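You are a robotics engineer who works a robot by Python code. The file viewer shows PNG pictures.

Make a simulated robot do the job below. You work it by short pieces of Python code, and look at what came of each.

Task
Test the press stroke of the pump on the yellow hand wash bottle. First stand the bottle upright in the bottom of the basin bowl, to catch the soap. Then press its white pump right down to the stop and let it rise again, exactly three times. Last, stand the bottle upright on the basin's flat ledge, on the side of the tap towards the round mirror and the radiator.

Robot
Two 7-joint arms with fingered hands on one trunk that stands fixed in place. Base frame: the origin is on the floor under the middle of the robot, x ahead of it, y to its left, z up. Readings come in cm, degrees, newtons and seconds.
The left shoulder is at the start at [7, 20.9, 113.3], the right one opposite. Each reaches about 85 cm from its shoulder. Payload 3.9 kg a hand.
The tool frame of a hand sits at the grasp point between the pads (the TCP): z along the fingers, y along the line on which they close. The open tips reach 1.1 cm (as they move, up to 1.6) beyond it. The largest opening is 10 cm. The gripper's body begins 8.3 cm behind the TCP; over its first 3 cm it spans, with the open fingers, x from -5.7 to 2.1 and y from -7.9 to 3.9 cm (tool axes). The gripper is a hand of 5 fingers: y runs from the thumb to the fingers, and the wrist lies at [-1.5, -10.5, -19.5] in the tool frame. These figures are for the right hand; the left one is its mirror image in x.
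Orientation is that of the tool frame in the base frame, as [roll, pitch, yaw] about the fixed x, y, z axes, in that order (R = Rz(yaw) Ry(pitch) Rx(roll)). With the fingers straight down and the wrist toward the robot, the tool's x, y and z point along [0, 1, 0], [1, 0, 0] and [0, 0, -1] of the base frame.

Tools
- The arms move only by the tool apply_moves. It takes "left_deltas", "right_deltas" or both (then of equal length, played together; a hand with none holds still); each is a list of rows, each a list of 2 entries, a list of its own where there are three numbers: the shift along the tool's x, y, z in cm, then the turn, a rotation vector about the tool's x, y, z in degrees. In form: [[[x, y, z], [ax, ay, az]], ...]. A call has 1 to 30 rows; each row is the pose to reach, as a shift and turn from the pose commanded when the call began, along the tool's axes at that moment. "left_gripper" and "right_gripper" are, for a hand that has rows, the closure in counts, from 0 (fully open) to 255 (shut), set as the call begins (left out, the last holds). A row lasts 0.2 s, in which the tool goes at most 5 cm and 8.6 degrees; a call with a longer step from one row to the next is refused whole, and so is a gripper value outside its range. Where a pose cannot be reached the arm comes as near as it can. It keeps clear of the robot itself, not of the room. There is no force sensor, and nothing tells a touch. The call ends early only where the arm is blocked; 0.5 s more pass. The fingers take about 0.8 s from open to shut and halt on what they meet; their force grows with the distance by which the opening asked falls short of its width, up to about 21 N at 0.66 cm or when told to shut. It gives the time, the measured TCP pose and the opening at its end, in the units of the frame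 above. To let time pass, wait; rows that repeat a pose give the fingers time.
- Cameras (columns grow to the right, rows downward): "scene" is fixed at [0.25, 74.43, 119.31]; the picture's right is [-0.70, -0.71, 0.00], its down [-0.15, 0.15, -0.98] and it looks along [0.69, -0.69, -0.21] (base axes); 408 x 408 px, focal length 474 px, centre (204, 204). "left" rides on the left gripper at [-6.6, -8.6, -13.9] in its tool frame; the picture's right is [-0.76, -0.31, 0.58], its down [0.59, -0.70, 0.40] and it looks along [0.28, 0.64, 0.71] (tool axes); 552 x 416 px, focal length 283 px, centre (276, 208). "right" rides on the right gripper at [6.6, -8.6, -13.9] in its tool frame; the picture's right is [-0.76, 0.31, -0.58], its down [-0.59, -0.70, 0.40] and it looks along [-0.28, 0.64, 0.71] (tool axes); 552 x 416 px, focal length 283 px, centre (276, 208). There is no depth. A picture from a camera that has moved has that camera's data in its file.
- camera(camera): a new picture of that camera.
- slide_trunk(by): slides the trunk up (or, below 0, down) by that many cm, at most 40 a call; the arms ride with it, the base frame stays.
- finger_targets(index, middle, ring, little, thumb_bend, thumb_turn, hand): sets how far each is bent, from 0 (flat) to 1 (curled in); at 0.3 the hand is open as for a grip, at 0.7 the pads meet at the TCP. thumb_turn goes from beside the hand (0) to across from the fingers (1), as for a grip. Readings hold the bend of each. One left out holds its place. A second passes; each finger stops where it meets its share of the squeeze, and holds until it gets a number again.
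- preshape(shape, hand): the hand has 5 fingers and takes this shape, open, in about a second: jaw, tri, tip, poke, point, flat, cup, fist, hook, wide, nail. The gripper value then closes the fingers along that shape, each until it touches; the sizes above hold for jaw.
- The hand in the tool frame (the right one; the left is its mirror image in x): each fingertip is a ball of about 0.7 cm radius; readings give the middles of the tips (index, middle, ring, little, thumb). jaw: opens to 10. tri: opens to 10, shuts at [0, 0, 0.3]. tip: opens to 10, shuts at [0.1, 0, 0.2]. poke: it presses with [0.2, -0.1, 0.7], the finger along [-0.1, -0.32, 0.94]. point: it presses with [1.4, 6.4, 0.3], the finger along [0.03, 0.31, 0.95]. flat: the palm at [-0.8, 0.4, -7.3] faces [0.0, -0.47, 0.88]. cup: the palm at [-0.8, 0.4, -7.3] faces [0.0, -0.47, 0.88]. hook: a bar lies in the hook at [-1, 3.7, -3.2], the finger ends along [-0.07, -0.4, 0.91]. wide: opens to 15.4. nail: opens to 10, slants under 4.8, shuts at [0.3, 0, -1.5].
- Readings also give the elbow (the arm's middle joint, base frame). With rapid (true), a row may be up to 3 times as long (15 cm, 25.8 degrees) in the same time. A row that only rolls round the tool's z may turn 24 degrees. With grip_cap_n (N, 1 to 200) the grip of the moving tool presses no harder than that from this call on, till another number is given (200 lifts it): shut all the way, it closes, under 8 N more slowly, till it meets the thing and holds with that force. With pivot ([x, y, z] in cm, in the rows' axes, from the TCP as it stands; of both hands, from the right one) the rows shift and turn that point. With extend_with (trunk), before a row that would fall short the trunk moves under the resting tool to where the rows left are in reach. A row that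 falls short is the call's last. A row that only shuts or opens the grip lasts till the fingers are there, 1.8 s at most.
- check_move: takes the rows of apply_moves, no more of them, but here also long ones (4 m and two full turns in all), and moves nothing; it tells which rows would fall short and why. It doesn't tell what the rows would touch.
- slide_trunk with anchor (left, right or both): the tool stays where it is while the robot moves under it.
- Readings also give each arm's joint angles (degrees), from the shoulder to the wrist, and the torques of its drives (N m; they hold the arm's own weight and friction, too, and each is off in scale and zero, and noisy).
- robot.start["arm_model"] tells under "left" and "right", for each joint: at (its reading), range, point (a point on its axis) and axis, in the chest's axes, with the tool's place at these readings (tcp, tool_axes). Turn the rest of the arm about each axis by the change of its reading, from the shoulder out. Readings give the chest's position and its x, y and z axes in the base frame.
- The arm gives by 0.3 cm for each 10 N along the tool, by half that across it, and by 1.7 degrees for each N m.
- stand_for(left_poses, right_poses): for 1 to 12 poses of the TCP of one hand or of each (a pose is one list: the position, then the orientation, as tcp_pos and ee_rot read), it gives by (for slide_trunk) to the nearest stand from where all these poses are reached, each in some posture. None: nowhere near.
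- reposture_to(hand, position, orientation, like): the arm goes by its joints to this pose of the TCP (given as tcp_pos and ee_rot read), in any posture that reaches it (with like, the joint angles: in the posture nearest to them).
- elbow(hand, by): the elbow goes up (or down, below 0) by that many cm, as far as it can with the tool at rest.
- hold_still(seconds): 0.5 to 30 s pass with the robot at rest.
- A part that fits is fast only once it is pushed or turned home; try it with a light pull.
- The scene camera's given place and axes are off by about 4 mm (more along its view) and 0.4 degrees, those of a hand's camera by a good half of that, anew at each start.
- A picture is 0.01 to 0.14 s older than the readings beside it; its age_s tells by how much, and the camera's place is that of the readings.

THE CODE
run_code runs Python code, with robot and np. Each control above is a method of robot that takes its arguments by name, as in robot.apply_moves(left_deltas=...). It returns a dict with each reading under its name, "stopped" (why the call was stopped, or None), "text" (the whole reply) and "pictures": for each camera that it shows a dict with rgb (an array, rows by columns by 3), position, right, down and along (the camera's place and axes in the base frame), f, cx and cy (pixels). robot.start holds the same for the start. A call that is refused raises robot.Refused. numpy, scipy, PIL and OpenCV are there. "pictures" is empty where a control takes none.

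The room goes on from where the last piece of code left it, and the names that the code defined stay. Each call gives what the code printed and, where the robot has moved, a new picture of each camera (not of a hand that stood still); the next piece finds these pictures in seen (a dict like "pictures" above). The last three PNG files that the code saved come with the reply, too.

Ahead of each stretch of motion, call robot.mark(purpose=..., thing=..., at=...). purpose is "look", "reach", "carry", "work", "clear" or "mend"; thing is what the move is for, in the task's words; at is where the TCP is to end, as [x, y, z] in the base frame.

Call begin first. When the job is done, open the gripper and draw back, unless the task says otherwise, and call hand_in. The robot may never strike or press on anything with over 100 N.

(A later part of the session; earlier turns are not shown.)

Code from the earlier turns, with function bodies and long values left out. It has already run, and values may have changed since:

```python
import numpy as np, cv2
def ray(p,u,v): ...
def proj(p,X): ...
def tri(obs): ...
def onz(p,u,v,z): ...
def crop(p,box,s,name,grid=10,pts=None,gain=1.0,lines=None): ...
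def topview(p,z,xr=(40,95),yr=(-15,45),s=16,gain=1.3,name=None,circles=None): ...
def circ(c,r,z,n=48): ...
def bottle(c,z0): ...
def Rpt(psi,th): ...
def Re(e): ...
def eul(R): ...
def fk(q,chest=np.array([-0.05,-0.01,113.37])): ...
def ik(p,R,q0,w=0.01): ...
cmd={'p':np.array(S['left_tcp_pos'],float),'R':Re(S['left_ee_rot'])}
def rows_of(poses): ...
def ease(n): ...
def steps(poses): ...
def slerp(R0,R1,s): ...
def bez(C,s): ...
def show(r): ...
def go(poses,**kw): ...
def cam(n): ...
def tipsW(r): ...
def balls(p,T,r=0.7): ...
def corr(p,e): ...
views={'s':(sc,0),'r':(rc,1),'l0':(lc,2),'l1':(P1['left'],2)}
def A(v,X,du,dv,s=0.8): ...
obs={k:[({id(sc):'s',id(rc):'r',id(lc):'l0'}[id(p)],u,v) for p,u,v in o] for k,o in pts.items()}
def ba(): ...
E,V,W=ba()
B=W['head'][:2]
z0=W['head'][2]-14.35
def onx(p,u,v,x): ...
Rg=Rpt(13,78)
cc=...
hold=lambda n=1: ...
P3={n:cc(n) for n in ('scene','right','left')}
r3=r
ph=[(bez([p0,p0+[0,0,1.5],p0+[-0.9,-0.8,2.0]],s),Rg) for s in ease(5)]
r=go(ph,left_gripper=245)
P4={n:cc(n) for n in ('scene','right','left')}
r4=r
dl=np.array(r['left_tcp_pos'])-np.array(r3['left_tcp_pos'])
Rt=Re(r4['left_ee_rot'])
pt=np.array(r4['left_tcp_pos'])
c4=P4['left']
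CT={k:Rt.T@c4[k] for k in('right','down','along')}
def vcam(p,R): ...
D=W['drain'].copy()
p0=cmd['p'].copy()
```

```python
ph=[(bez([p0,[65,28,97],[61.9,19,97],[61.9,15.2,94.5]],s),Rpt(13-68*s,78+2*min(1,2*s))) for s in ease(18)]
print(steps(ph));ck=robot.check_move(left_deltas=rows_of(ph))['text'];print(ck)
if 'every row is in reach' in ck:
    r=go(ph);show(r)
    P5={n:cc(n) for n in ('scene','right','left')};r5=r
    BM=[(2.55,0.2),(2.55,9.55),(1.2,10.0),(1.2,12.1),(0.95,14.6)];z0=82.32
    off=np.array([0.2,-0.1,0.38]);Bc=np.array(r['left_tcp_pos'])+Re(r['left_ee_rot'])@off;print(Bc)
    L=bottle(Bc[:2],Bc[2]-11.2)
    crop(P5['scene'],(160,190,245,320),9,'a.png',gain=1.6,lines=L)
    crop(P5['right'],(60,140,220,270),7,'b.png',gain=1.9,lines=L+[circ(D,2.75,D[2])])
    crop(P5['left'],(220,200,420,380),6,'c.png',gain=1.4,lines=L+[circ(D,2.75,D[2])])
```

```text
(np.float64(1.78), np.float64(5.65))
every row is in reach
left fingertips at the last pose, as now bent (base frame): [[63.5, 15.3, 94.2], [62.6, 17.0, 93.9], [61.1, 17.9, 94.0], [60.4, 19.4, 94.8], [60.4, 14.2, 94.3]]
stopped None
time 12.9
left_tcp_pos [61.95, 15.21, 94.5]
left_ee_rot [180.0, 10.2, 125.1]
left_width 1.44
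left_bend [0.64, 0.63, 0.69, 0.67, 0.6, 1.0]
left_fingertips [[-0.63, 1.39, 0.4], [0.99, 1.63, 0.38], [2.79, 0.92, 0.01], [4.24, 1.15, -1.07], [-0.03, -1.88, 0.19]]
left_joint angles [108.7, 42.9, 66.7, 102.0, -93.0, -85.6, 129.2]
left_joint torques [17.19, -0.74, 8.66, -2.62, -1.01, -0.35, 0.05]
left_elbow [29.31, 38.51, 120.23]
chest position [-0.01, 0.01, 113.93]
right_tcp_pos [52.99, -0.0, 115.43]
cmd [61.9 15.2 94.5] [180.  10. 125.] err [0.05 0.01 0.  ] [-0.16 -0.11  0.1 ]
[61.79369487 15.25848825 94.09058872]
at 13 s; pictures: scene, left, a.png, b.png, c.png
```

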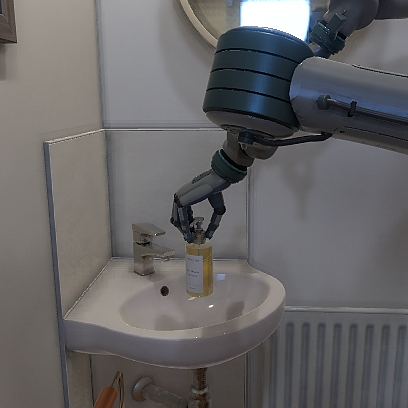

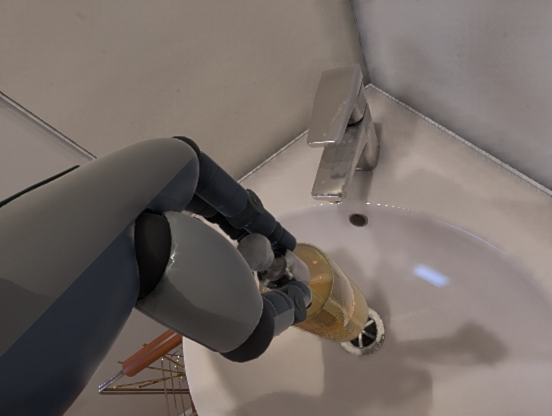

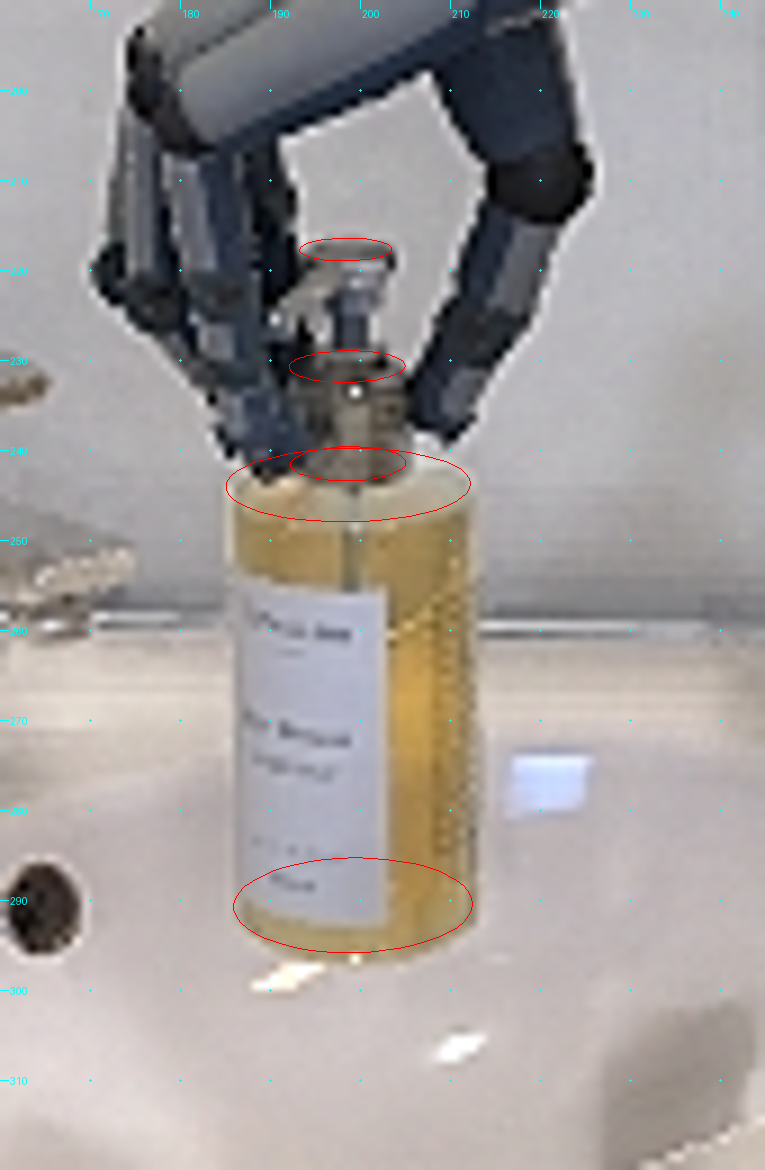

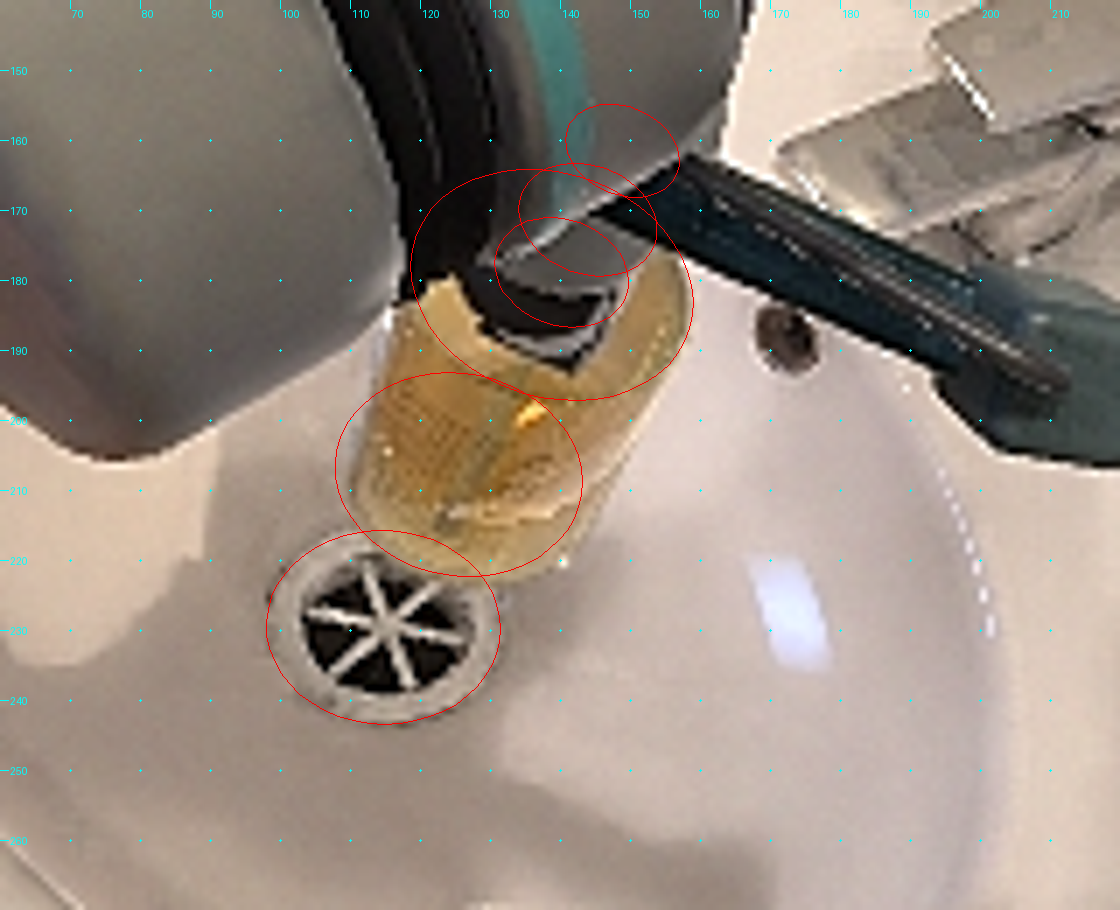

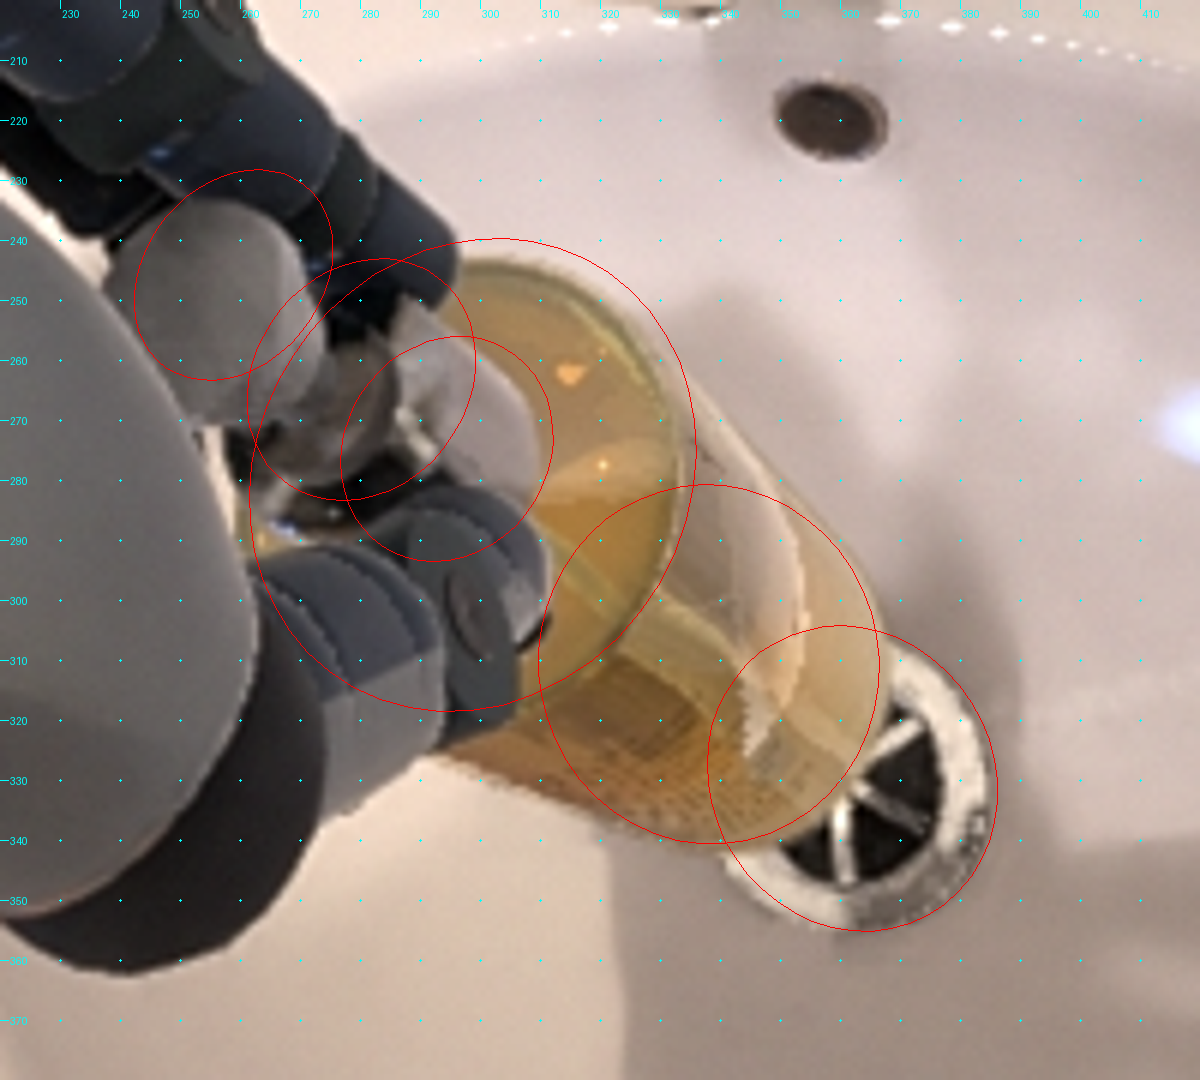

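```python
crop(P5['left'],(290,50,430,235),7,'a.png',gain=1.5)
crop(P5['left'],(400,80,552,260),7,'b.png',gain=1.5)
crop(V['r'],(160,120,250,200),12,'c.png',gain=1.8)
raw5=seen['left']
```

```text
at 13 s; pictures: a.png, b.png, c.png
```

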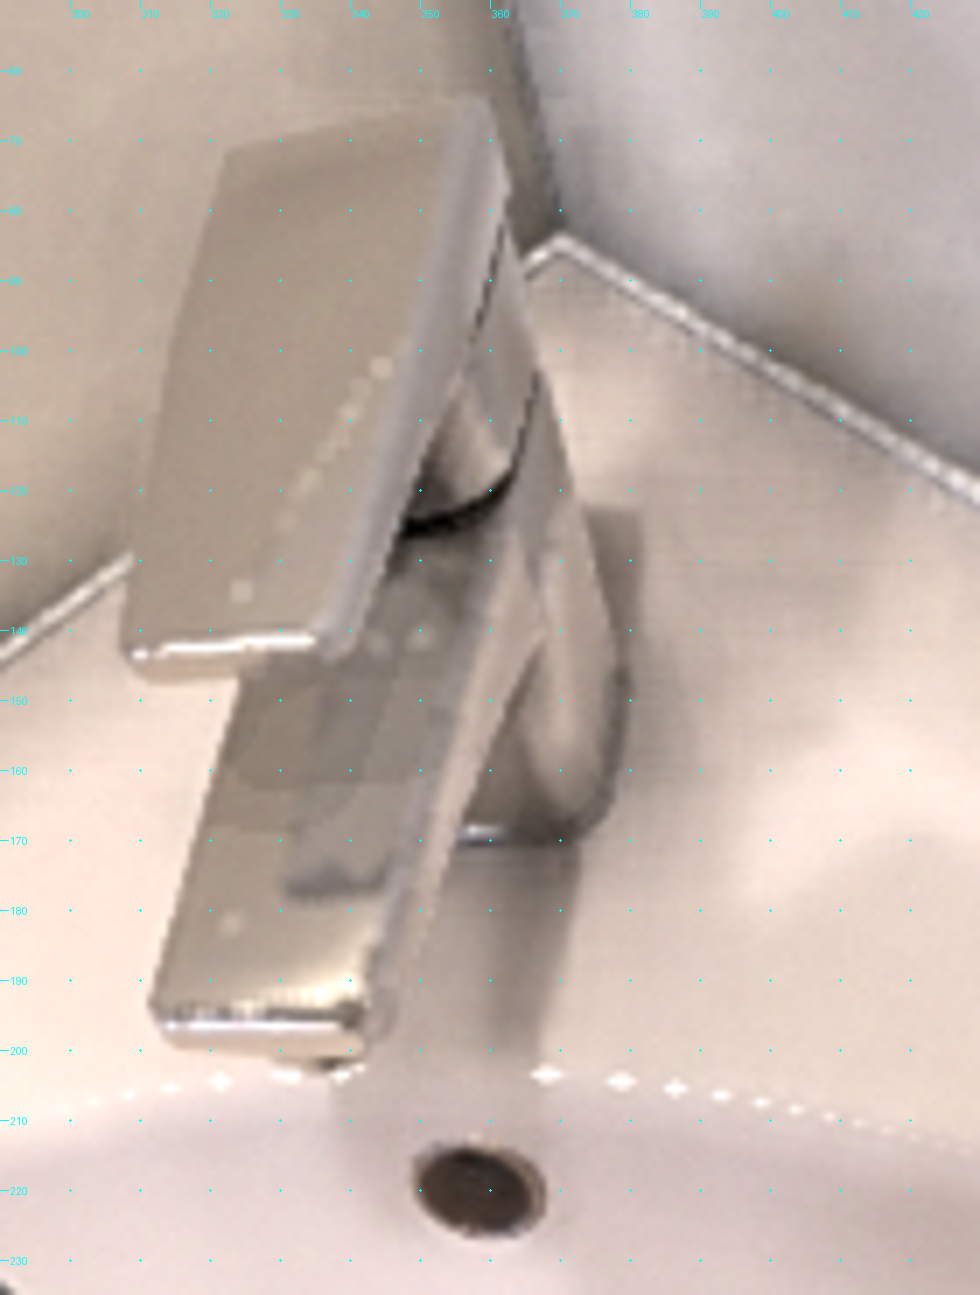

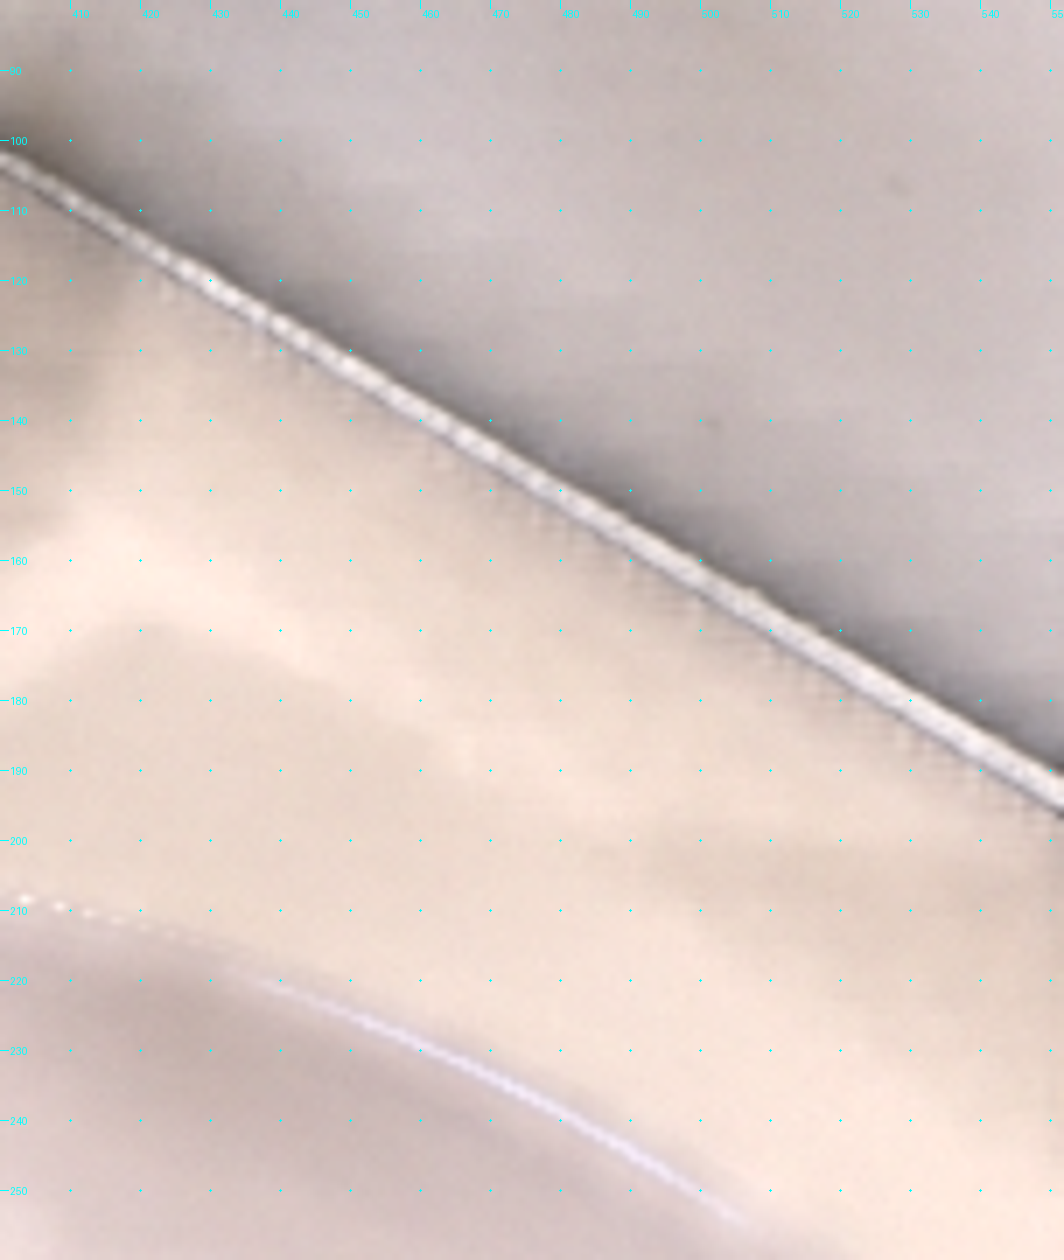

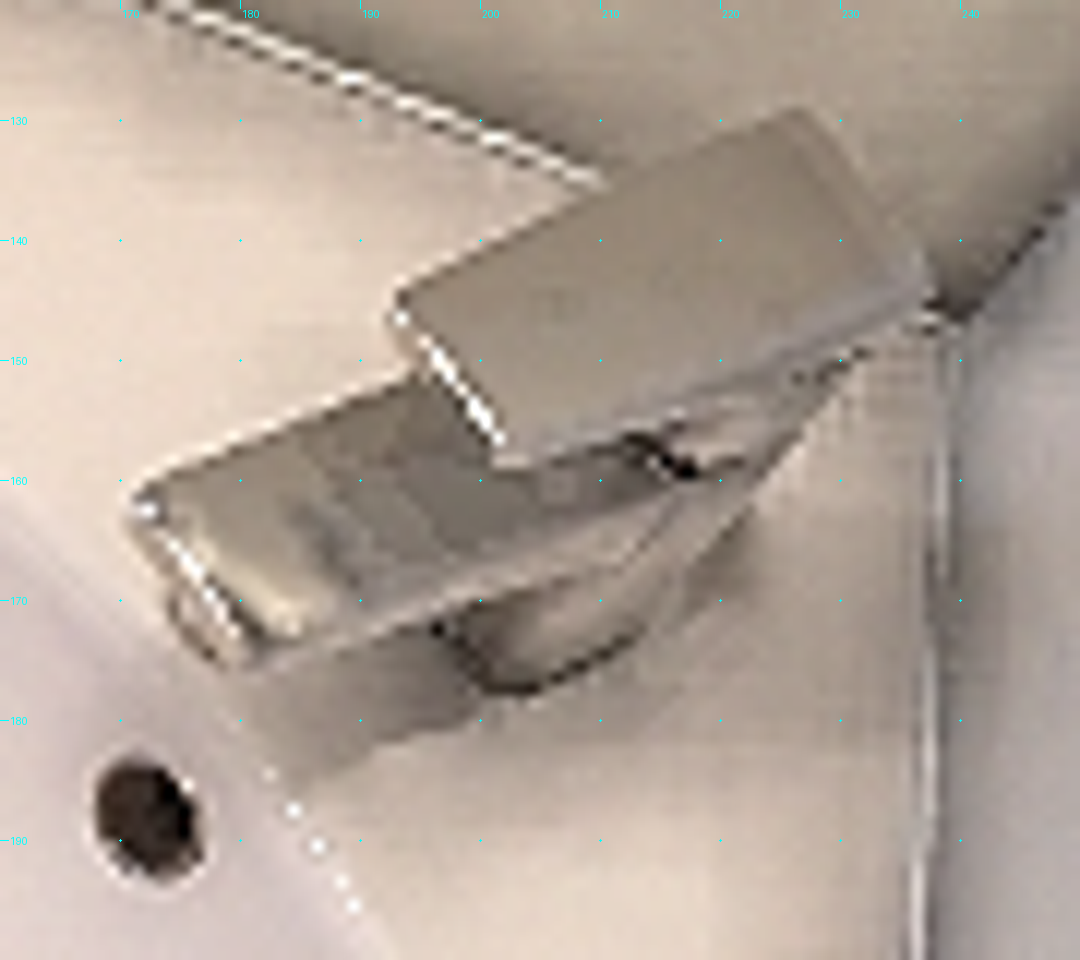

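```python
views['l5']=(raw5,2)
obs['overflow'].append(('l5',358.3,220.1));obs['drain'].append(('l5',361.3,329.7));obs['corner_low'].append(('l5',370.3,85))
obs['leverL'].append(('l5',308.5,143.5));obs['leverR'].append(('l5',337.5,142));obs['spoutL'].append(('l5',312.5,195))
obs['leverBR']=[('r',237.5,143),('l5',358.5,64.5),('l0',1238/3,168/3)]
E,V,W=ba()
wa=onz(V['l5'],401,103,82.4);wb=onz(V['l5'],551,193.5,82.4);print(wa,wb)
wd=(wb-wa)[:2];wd/=np.linalg.norm(wd);wn=np.array([wd[1],-wd[0]]);print(wd,wn)
tg=np.array([75.4,6.6]);print('wall dist',(tg-wa[:2])@wn)
topview(V['l5'],82.3,xr=(55,95),yr=(-10,25),s=26,name='a.png',gain=1.4,circles=[(*tg,2.55)])
topview(V['r'],82.3,xr=(55,95),yr=(-10,25),s=26,name='b.png',gain=1.8,circles=[(*tg,2.55)])
```

```text
[[ 0.09  0.19  0.22 -0.46 -0.21  0.42]
 [ 0.15  0.15 -0.11 -0.14 -0.02  0.1 ]
 [ 0.03  0.04  0.81 -0.16 -0.03  0.33]] 19.938655011993383
head [70.18 33.1  96.92] [0.05 0.06 0.08] [(0.0, 0.2), (0.5, 0.2), (0.2, -0.1), (-0.3, -0.2)]
nozzle [66.66 33.12 96.41] [0.07 0.08 0.11] [(-0.3, 0.5), (0.2, -0.3), (-0.0, -0.2), (-0.1, 0.3)]
overflow [72.35 15.14 79.92] [0.11 0.09 0.16] [(0.0, -0.2), (-0.4, -0.1), (-0.3, 0.4), (0.5, -0.1)]
drain [61.74 15.31 72.8 ] [0.1  0.12 0.31] [(0.0, 0.2), (0.4, 0.1), (-0.2, -0.2)]
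ledge_L [70.6  38.86 82.48] [0.18 0.14 0.19] [(-0.3, -0.2), (-0.1, 0.3), (0.0, 0.0)]
corner_low [91.54 15.04 82.52] [0.32 0.13 0.26] [(-0.2, -0.3), (0.3, 0.3), (-0.1, 0.2)]
corner_top [ 92.36  15.01 112.45] [0.69 0.28 0.3 ] [(-0.0, -0.1), (-0.0, 0.0)]
ledge_R [67.8  -6.01 82.38] [0.53 0.45 0.64] [(-1.2, -0.4), (-0.2, 0.9)]
tile_L_top [ 71.    39.18 112.55] [0.29 0.16 0.17] [(-0.3, -0.5), (0.6, 0.3)]
label_top [68.08 31.51 90.42] [0.36 0.31 0.5 ] [(-0.1, 0.1), (-0.1, -0.1)]
label_bot [68.11 31.62 83.1 ] [0.4  0.34 0.64] [(-0.0, 0.1), (-0.1, -0.1)]
spoutL [70.03 16.86 89.06] [0.22 0.16 0.3 ] [(0.3, -0.7), (0.1, -1.7), (-1.4, 0.4), (1.2, 0.5)]
leverL [72.98 16.57 92.51] [0.25 0.15 0.26] [(0.6, -0.5), (-0.3, -0.3), (-0.9, 1.2), (0.6, -0.3)]
leverR [72.86 14.14 92.33] [0.19 0.11 0.19] [(0.2, 0.1), (-1.6, -1.2), (-0.3, -0.4), (0.6, -0.0)]
leverBL [81.13 16.23 92.99] [0.41 0.2  0.33] [(0.2, -0.3), (0.4, 0.5), (-0.8, 0.5)]
leverBR [80.51 13.12 93.34] [1.14 0.29 0.84] [(-0.3, 0.3), (0.0, -0.1), (-0.3, -0.2)]
[('s', (0.5, -0.4)), ('s', (1.1, -0.3)), ('s', (-0.7, 0.1)), ('s', (-0.0, 0.6)), ('s', (-0.4, 0.5)), ('s', (0.1, -0.1)), ('s', (0.1, 0.0)), ('s', (0.1, 0.0)), ('r', (0.2, 0.3)), ('r', (-0.2, -0.2)), ('l0', (0.0, -1.3)), ('l1', (1.5, 1.2)), ('r', (0.3, 0.2)), ('r', (-0.2, -0.2)), ('l0', (-0.4, -0.7)), ('l1', (0.8, 1.8)), ('r', (0.2, 0.2)), ('r', (-0.2, -0.2)), ('l0', (-1.2, -0.1)), ('l1', (0.0, 2.3))]
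[87.14002291 11.05634705 82.4       ] [73.55756637 -0.57445765 82.4       ]
[-0.75956879 -0.65042698] [-0.65042698  0.75956879]
wall dist 4.251125542038368
at 13 s; pictures: a.png, b.png
```

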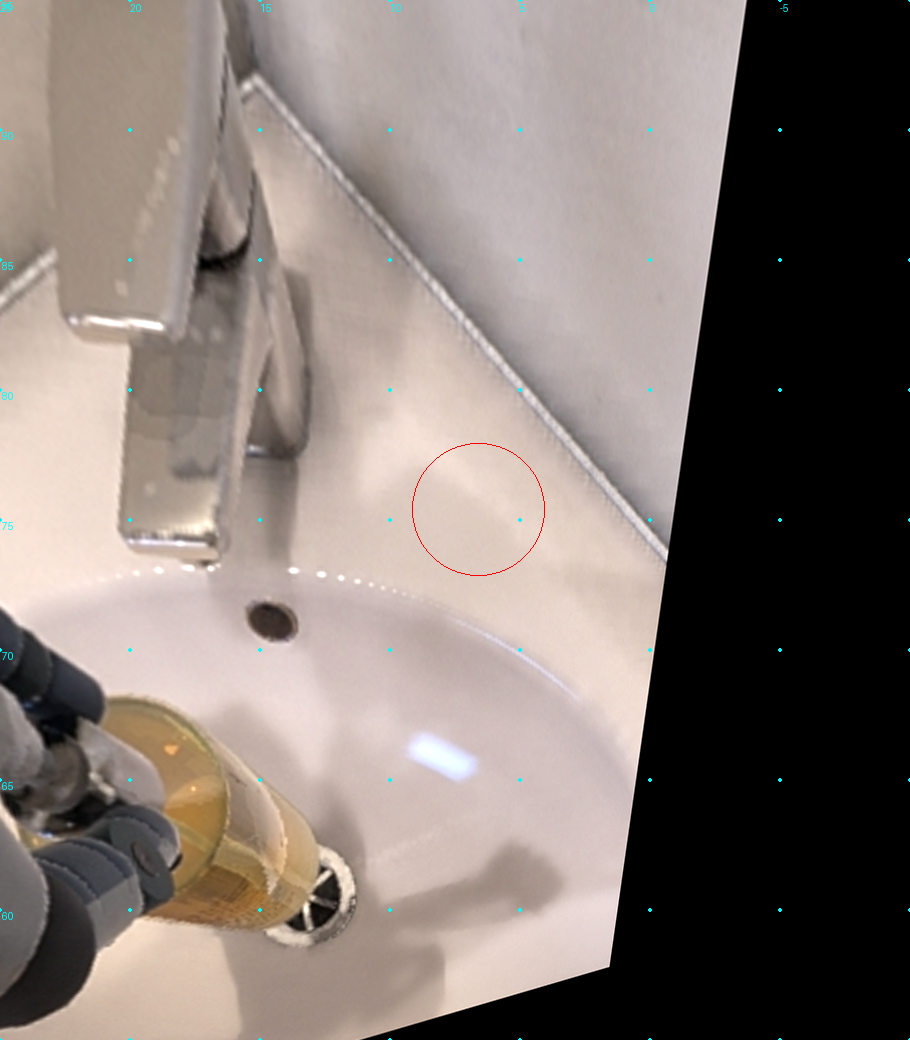

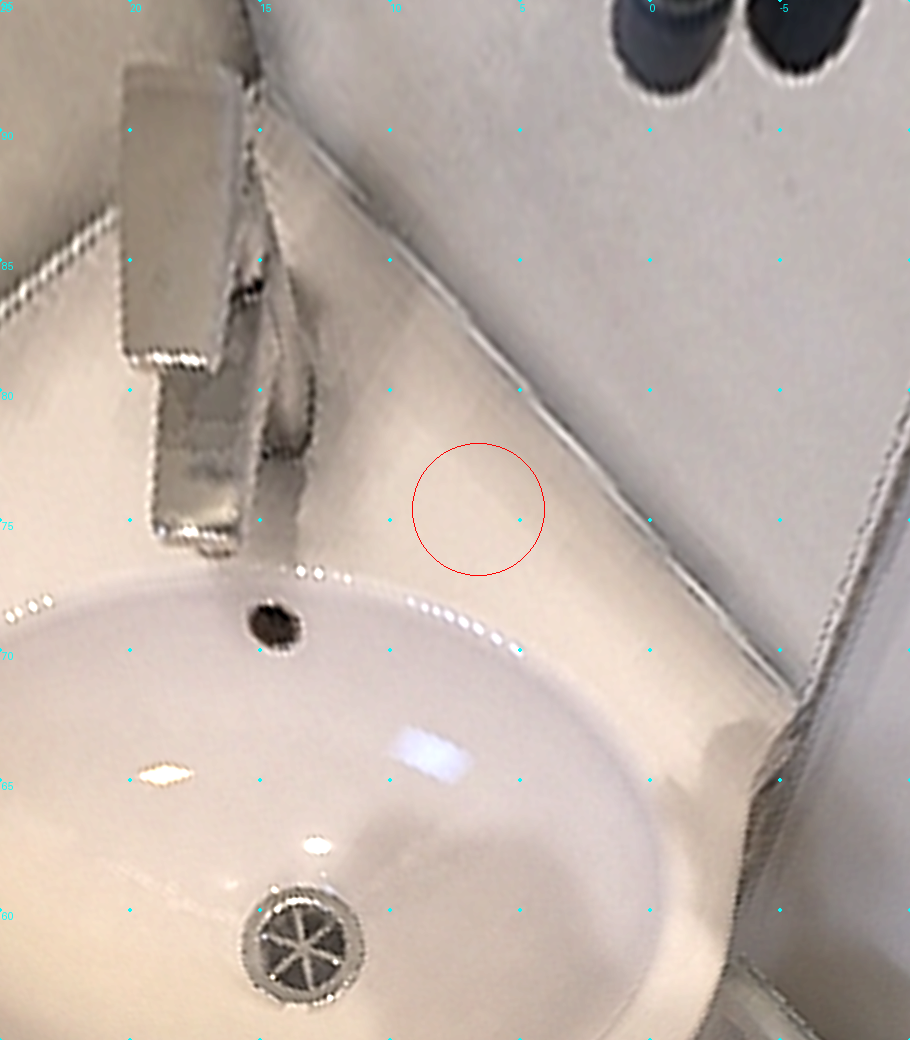

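```python
D=W['drain'].copy()
p0,R0=cmd['p'].copy(),cmd['R'].copy();Rp=Rpt(-55,81.3);pe=np.array([61.95,15.22,84.65])
t=np.arange(1,12)/11;ss=1-(1-t)**2*(1+2*t);ss=1-(1-ss)**1.3
ph=[(p0+(pe-p0)*s,slerp(R0,Rp,min(1,2*s))) for s in ss]
r=go(ph);show(r)
def look(tag=None):
    P={n:cc(n) for n in ('scene','right','left')};return P
P6=look();r6=r
def viz(P,r):
    Bc=np.array(r['left_tcp_pos'])+Re(r['left_ee_rot'])@off;print(Bc)
    L=bottle(Bc[:2],Bc[2]-11.2)
    crop(P['scene'],(160,235,245,340),10,'a.png',gain=1.6,lines=L)
    crop(P['right'],(70,160,190,265),9,'b.png',gain=1.9,lines=L+[circ(D,2.75,D[2])])
    crop(P['left'],(220,200,420,380),6,'c.png',gain=1.4,lines=[circ(D,2.75,D[2])])
viz(P6,r)
```

```text
stopped None
time 15.7
left_tcp_pos [61.9, 15.22, 84.62]
left_ee_rot [180.0, 8.7, 125.2]
left_width 1.4
left_bend [0.65, 0.62, 0.69, 0.67, 0.6, 1.0]
left_fingertips [[-0.63, 1.39, 0.4], [0.97, 1.72, 0.39], [2.79, 0.92, 0.01], [4.24, 1.15, -1.07], [-0.03, -1.85, 0.34]]
left_joint angles [99.5, 38.8, 61.6, 97.7, -104.8, -77.8, 133.5]
left_joint torques [17.79, -0.07, 8.08, -1.93, -1.1, -0.46, 0.1]
left_elbow [30.92, 36.98, 116.61]
chest position [-0.02, 0.06, 114.01]
right_tcp_pos [52.99, 0.02, 115.44]
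cmd [61.95 15.22 84.65] [180.    8.7 125. ] err [-0.05  0.   -0.03] [0.  0.  0.2]
[61.73745836 15.27693655 84.21412016]
at 16 s; pictures: scene, left, a.png, b.png, c.png
```

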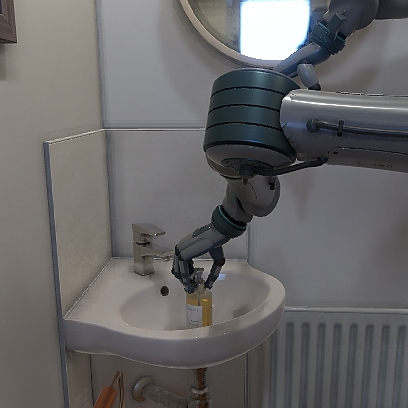

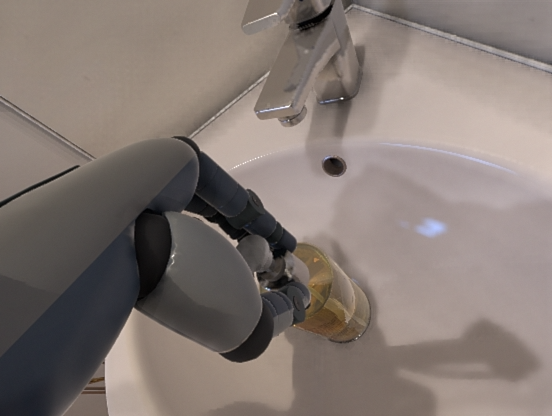

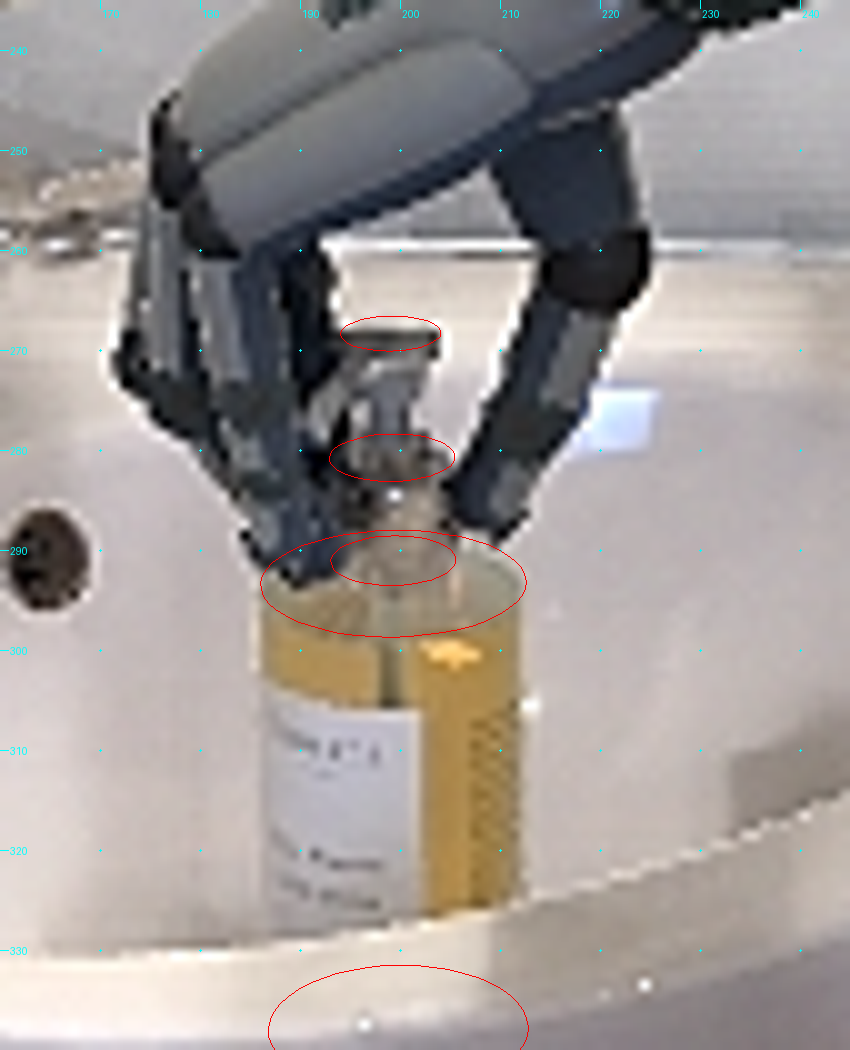

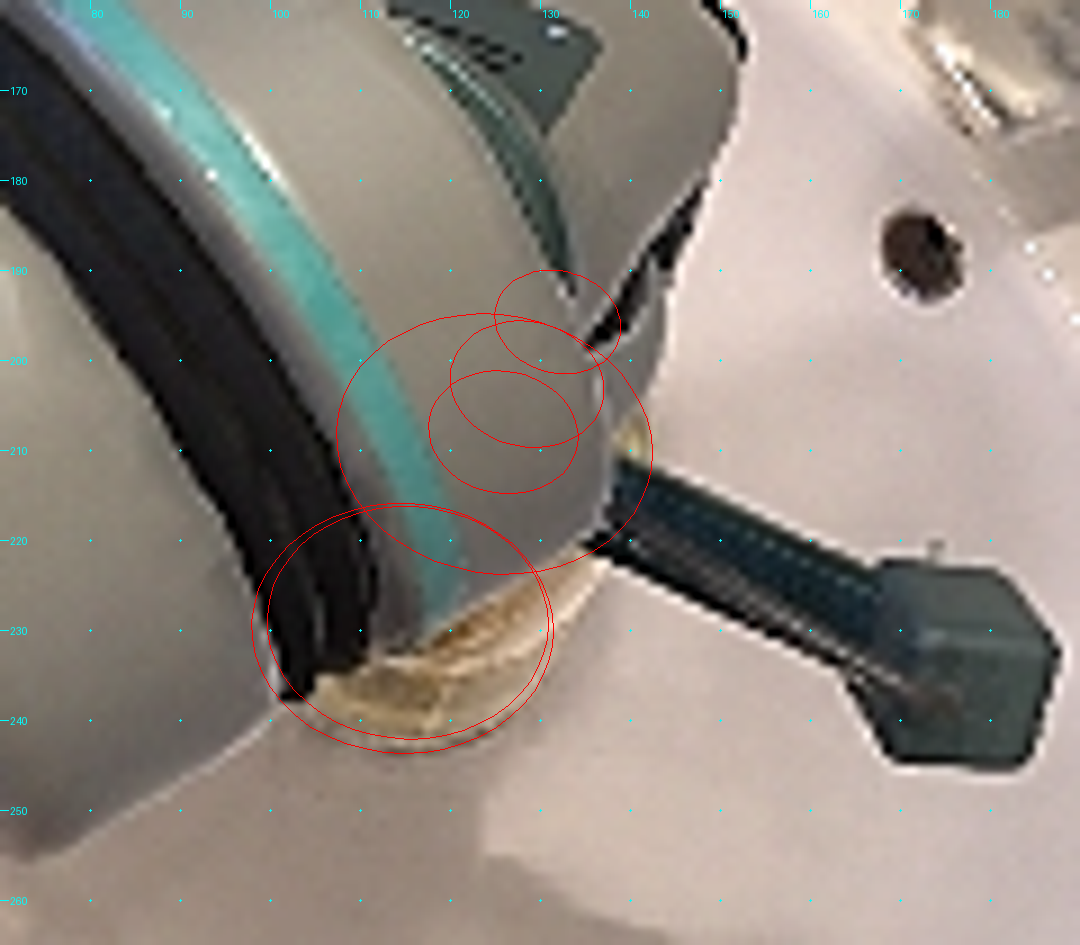

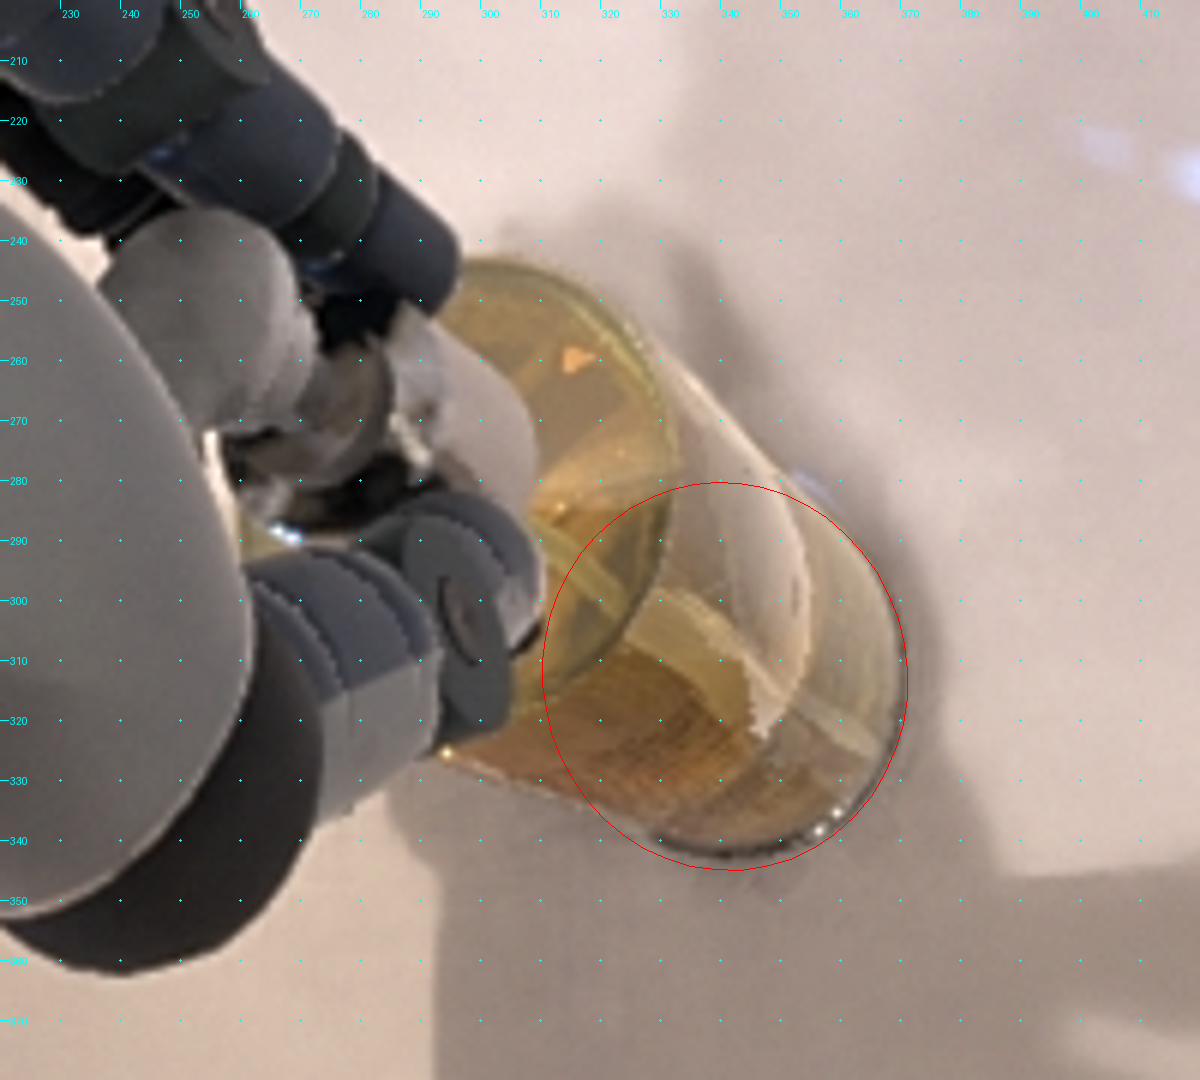

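```python
p0=cmd['p'].copy()
r=go([(p0+[0,0,-0.2],Rp),(p0+[0,0,-0.38],Rp)]);show(r)
P7=look();r7=r;viz(P7,r)
```

```text
stopped None
time 16.6
left_tcp_pos [61.87, 15.09, 84.4]
left_ee_rot [179.9, 8.8, 125.3]
left_width 1.4
left_bend [0.65, 0.62, 0.69, 0.67, 0.6, 1.0]
left_fingertips [[-0.63, 1.39, 0.4], [1.01, 1.52, 0.42], [2.79, 0.92, 0.01], [4.24, 1.15, -1.07], [-0.03, -1.85, 0.34]]
left_joint angles [99.3, 38.7, 61.4, 97.8, -105.2, -77.6, 133.8]
left_joint torques [16.43, 0.45, 6.72, -1.3, -0.66, -0.53, 0.06]
left_elbow [30.94, 36.91, 116.57]
chest position [-0.06, 0.04, 114.02]
right_tcp_pos [52.86, -0.08, 115.52]
cmd [61.95 15.22 84.27] [180.    8.7 125. ] err [-0.08 -0.13  0.13] [-0.02 -0.14  0.32]
[61.7083255  15.14643607 83.99370414]
at 17 s; pictures: scene, a.png, b.png, c.png
```

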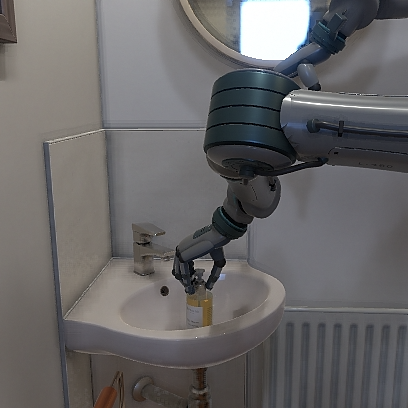

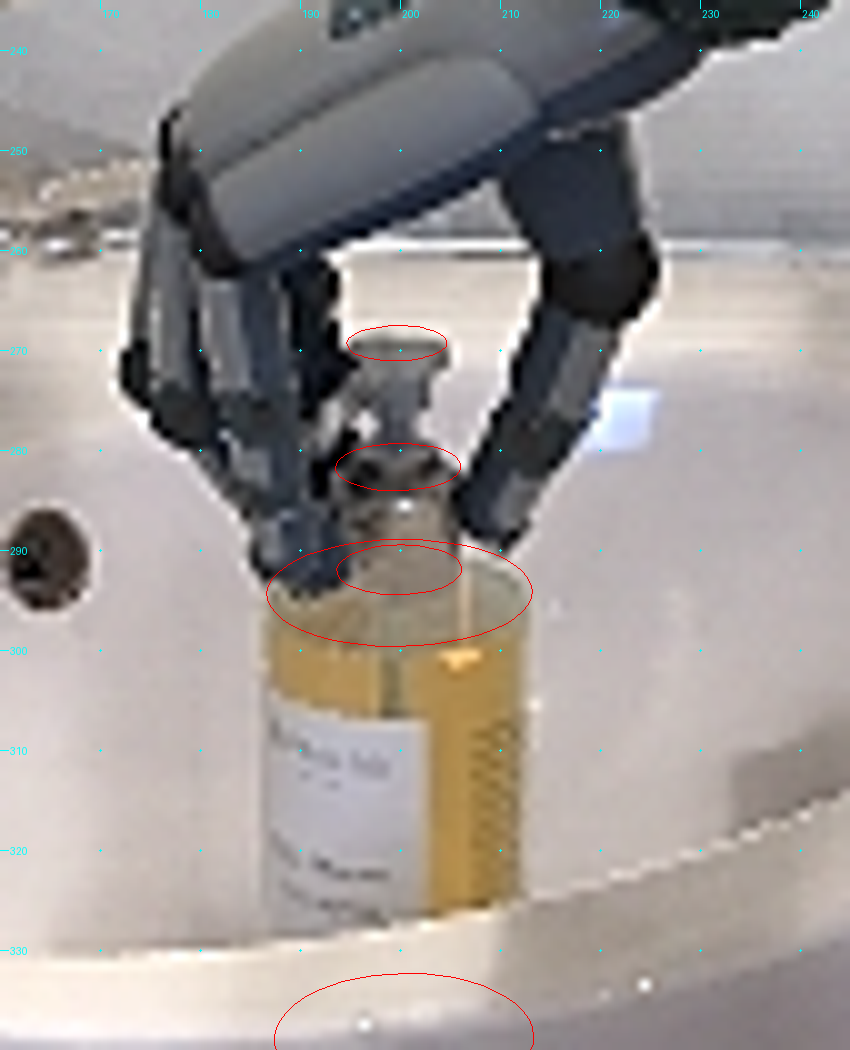

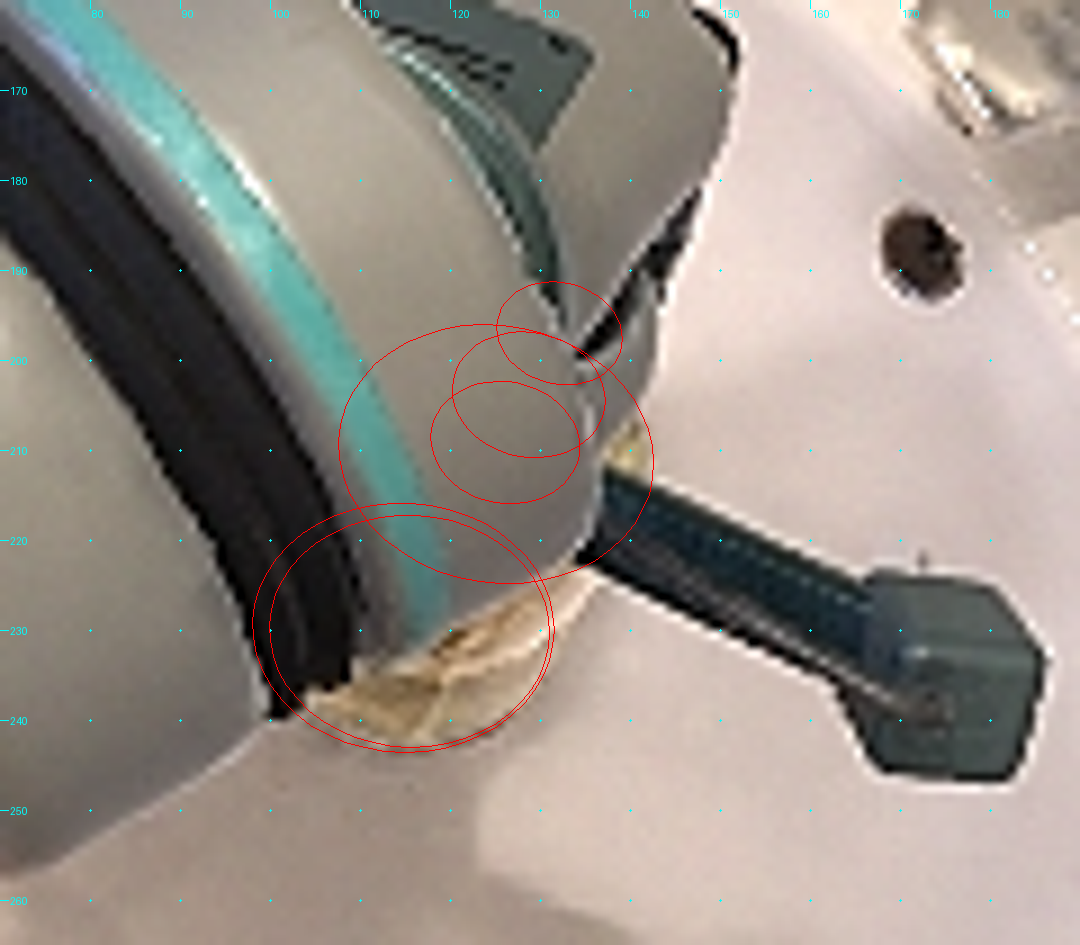

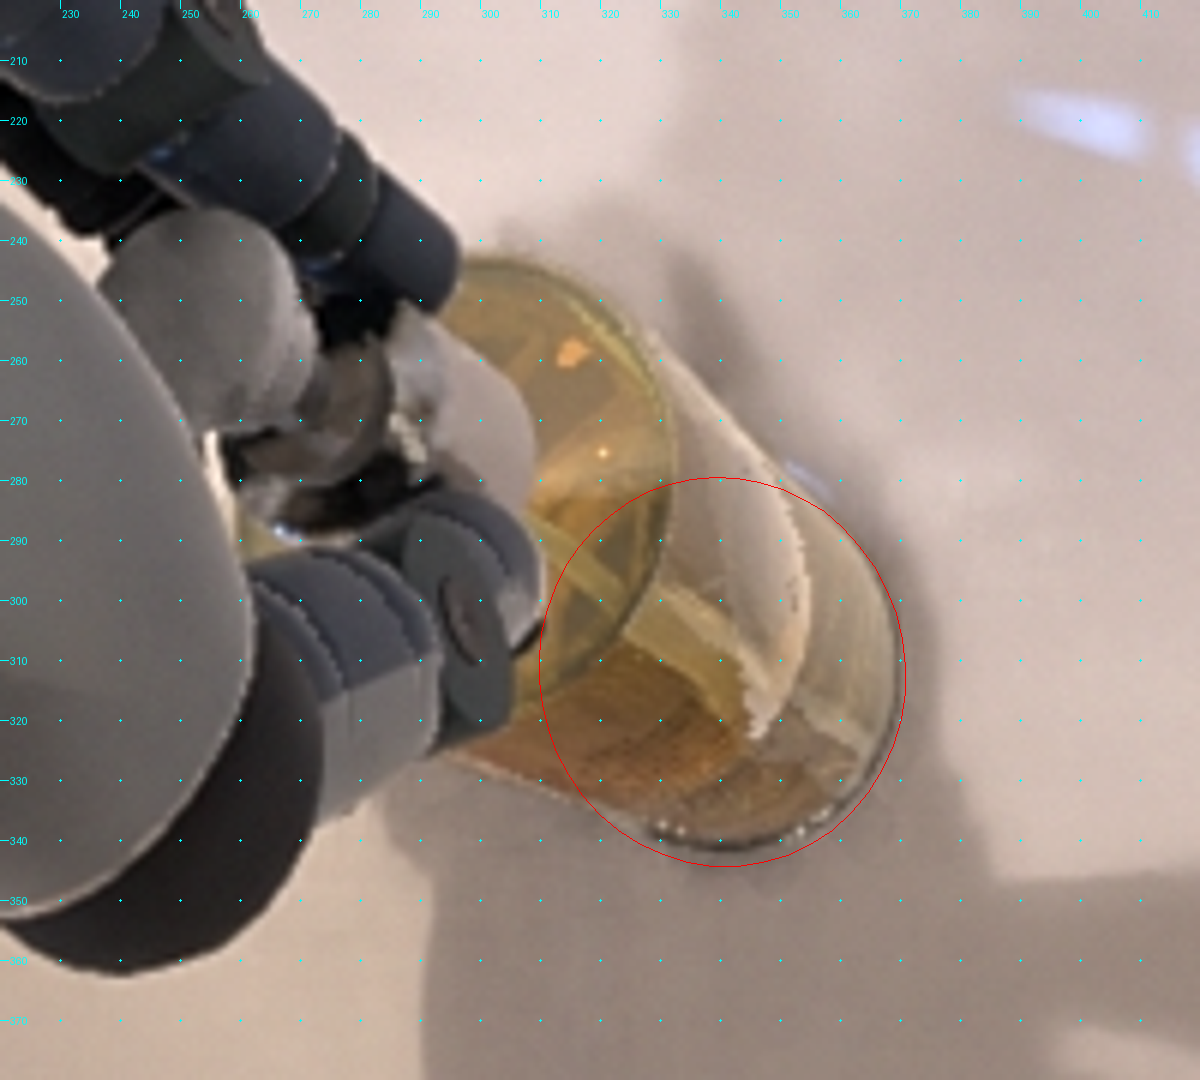

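```python
robot.mark(purpose="clear",thing="yellow hand wash bottle",at=[61.9,15.2,91.0])
r=go(hold(2),left_gripper=130);show(r)
P8=look();r8=r
B=(61.72,15.25);z0=72.8
def viz2(P,L):
    crop(P['scene'],(160,225,245,335),10,'a.png',gain=1.6,lines=L)
    crop(P['right'],(70,160,190,265),9,'b.png',gain=1.9,lines=L)
    crop(P['left'],(220,200,420,380),6,'c.png',gain=1.4,lines=L)
viz2(P8,bottle(B,z0))
```

```text
stopped None
time 17.9
left_tcp_pos [61.91, 15.12, 84.19]
left_ee_rot [-180.0, 8.7, 125.2]
left_width 5.07
left_bend [0.5, 0.5, 0.51, 0.5, 0.5, 1.0]
left_fingertips [[-0.58, 3.15, 0.39], [1.05, 3.2, 0.33], [2.72, 3.21, -0.03], [4.27, 3.43, -1.32], [0.02, -3.3, 0.35]]
left_joint angles [99.2, 38.7, 61.4, 97.6, -105.2, -77.4, 133.6]
left_joint torques [16.89, 0.0, 7.28, -1.4, -0.77, -0.44, 0.03]
left_elbow [30.94, 36.91, 116.57]
chest position [-0.04, 0.05, 114.01]
right_tcp_pos [52.88, -0.06, 115.5]
cmd [61.95 15.22 84.27] [180.    8.7 125. ] err [-0.04 -0.1  -0.08] [0.  0.  0.2]
at 18 s; pictures: scene, left, a.png, b.png, c.png
```

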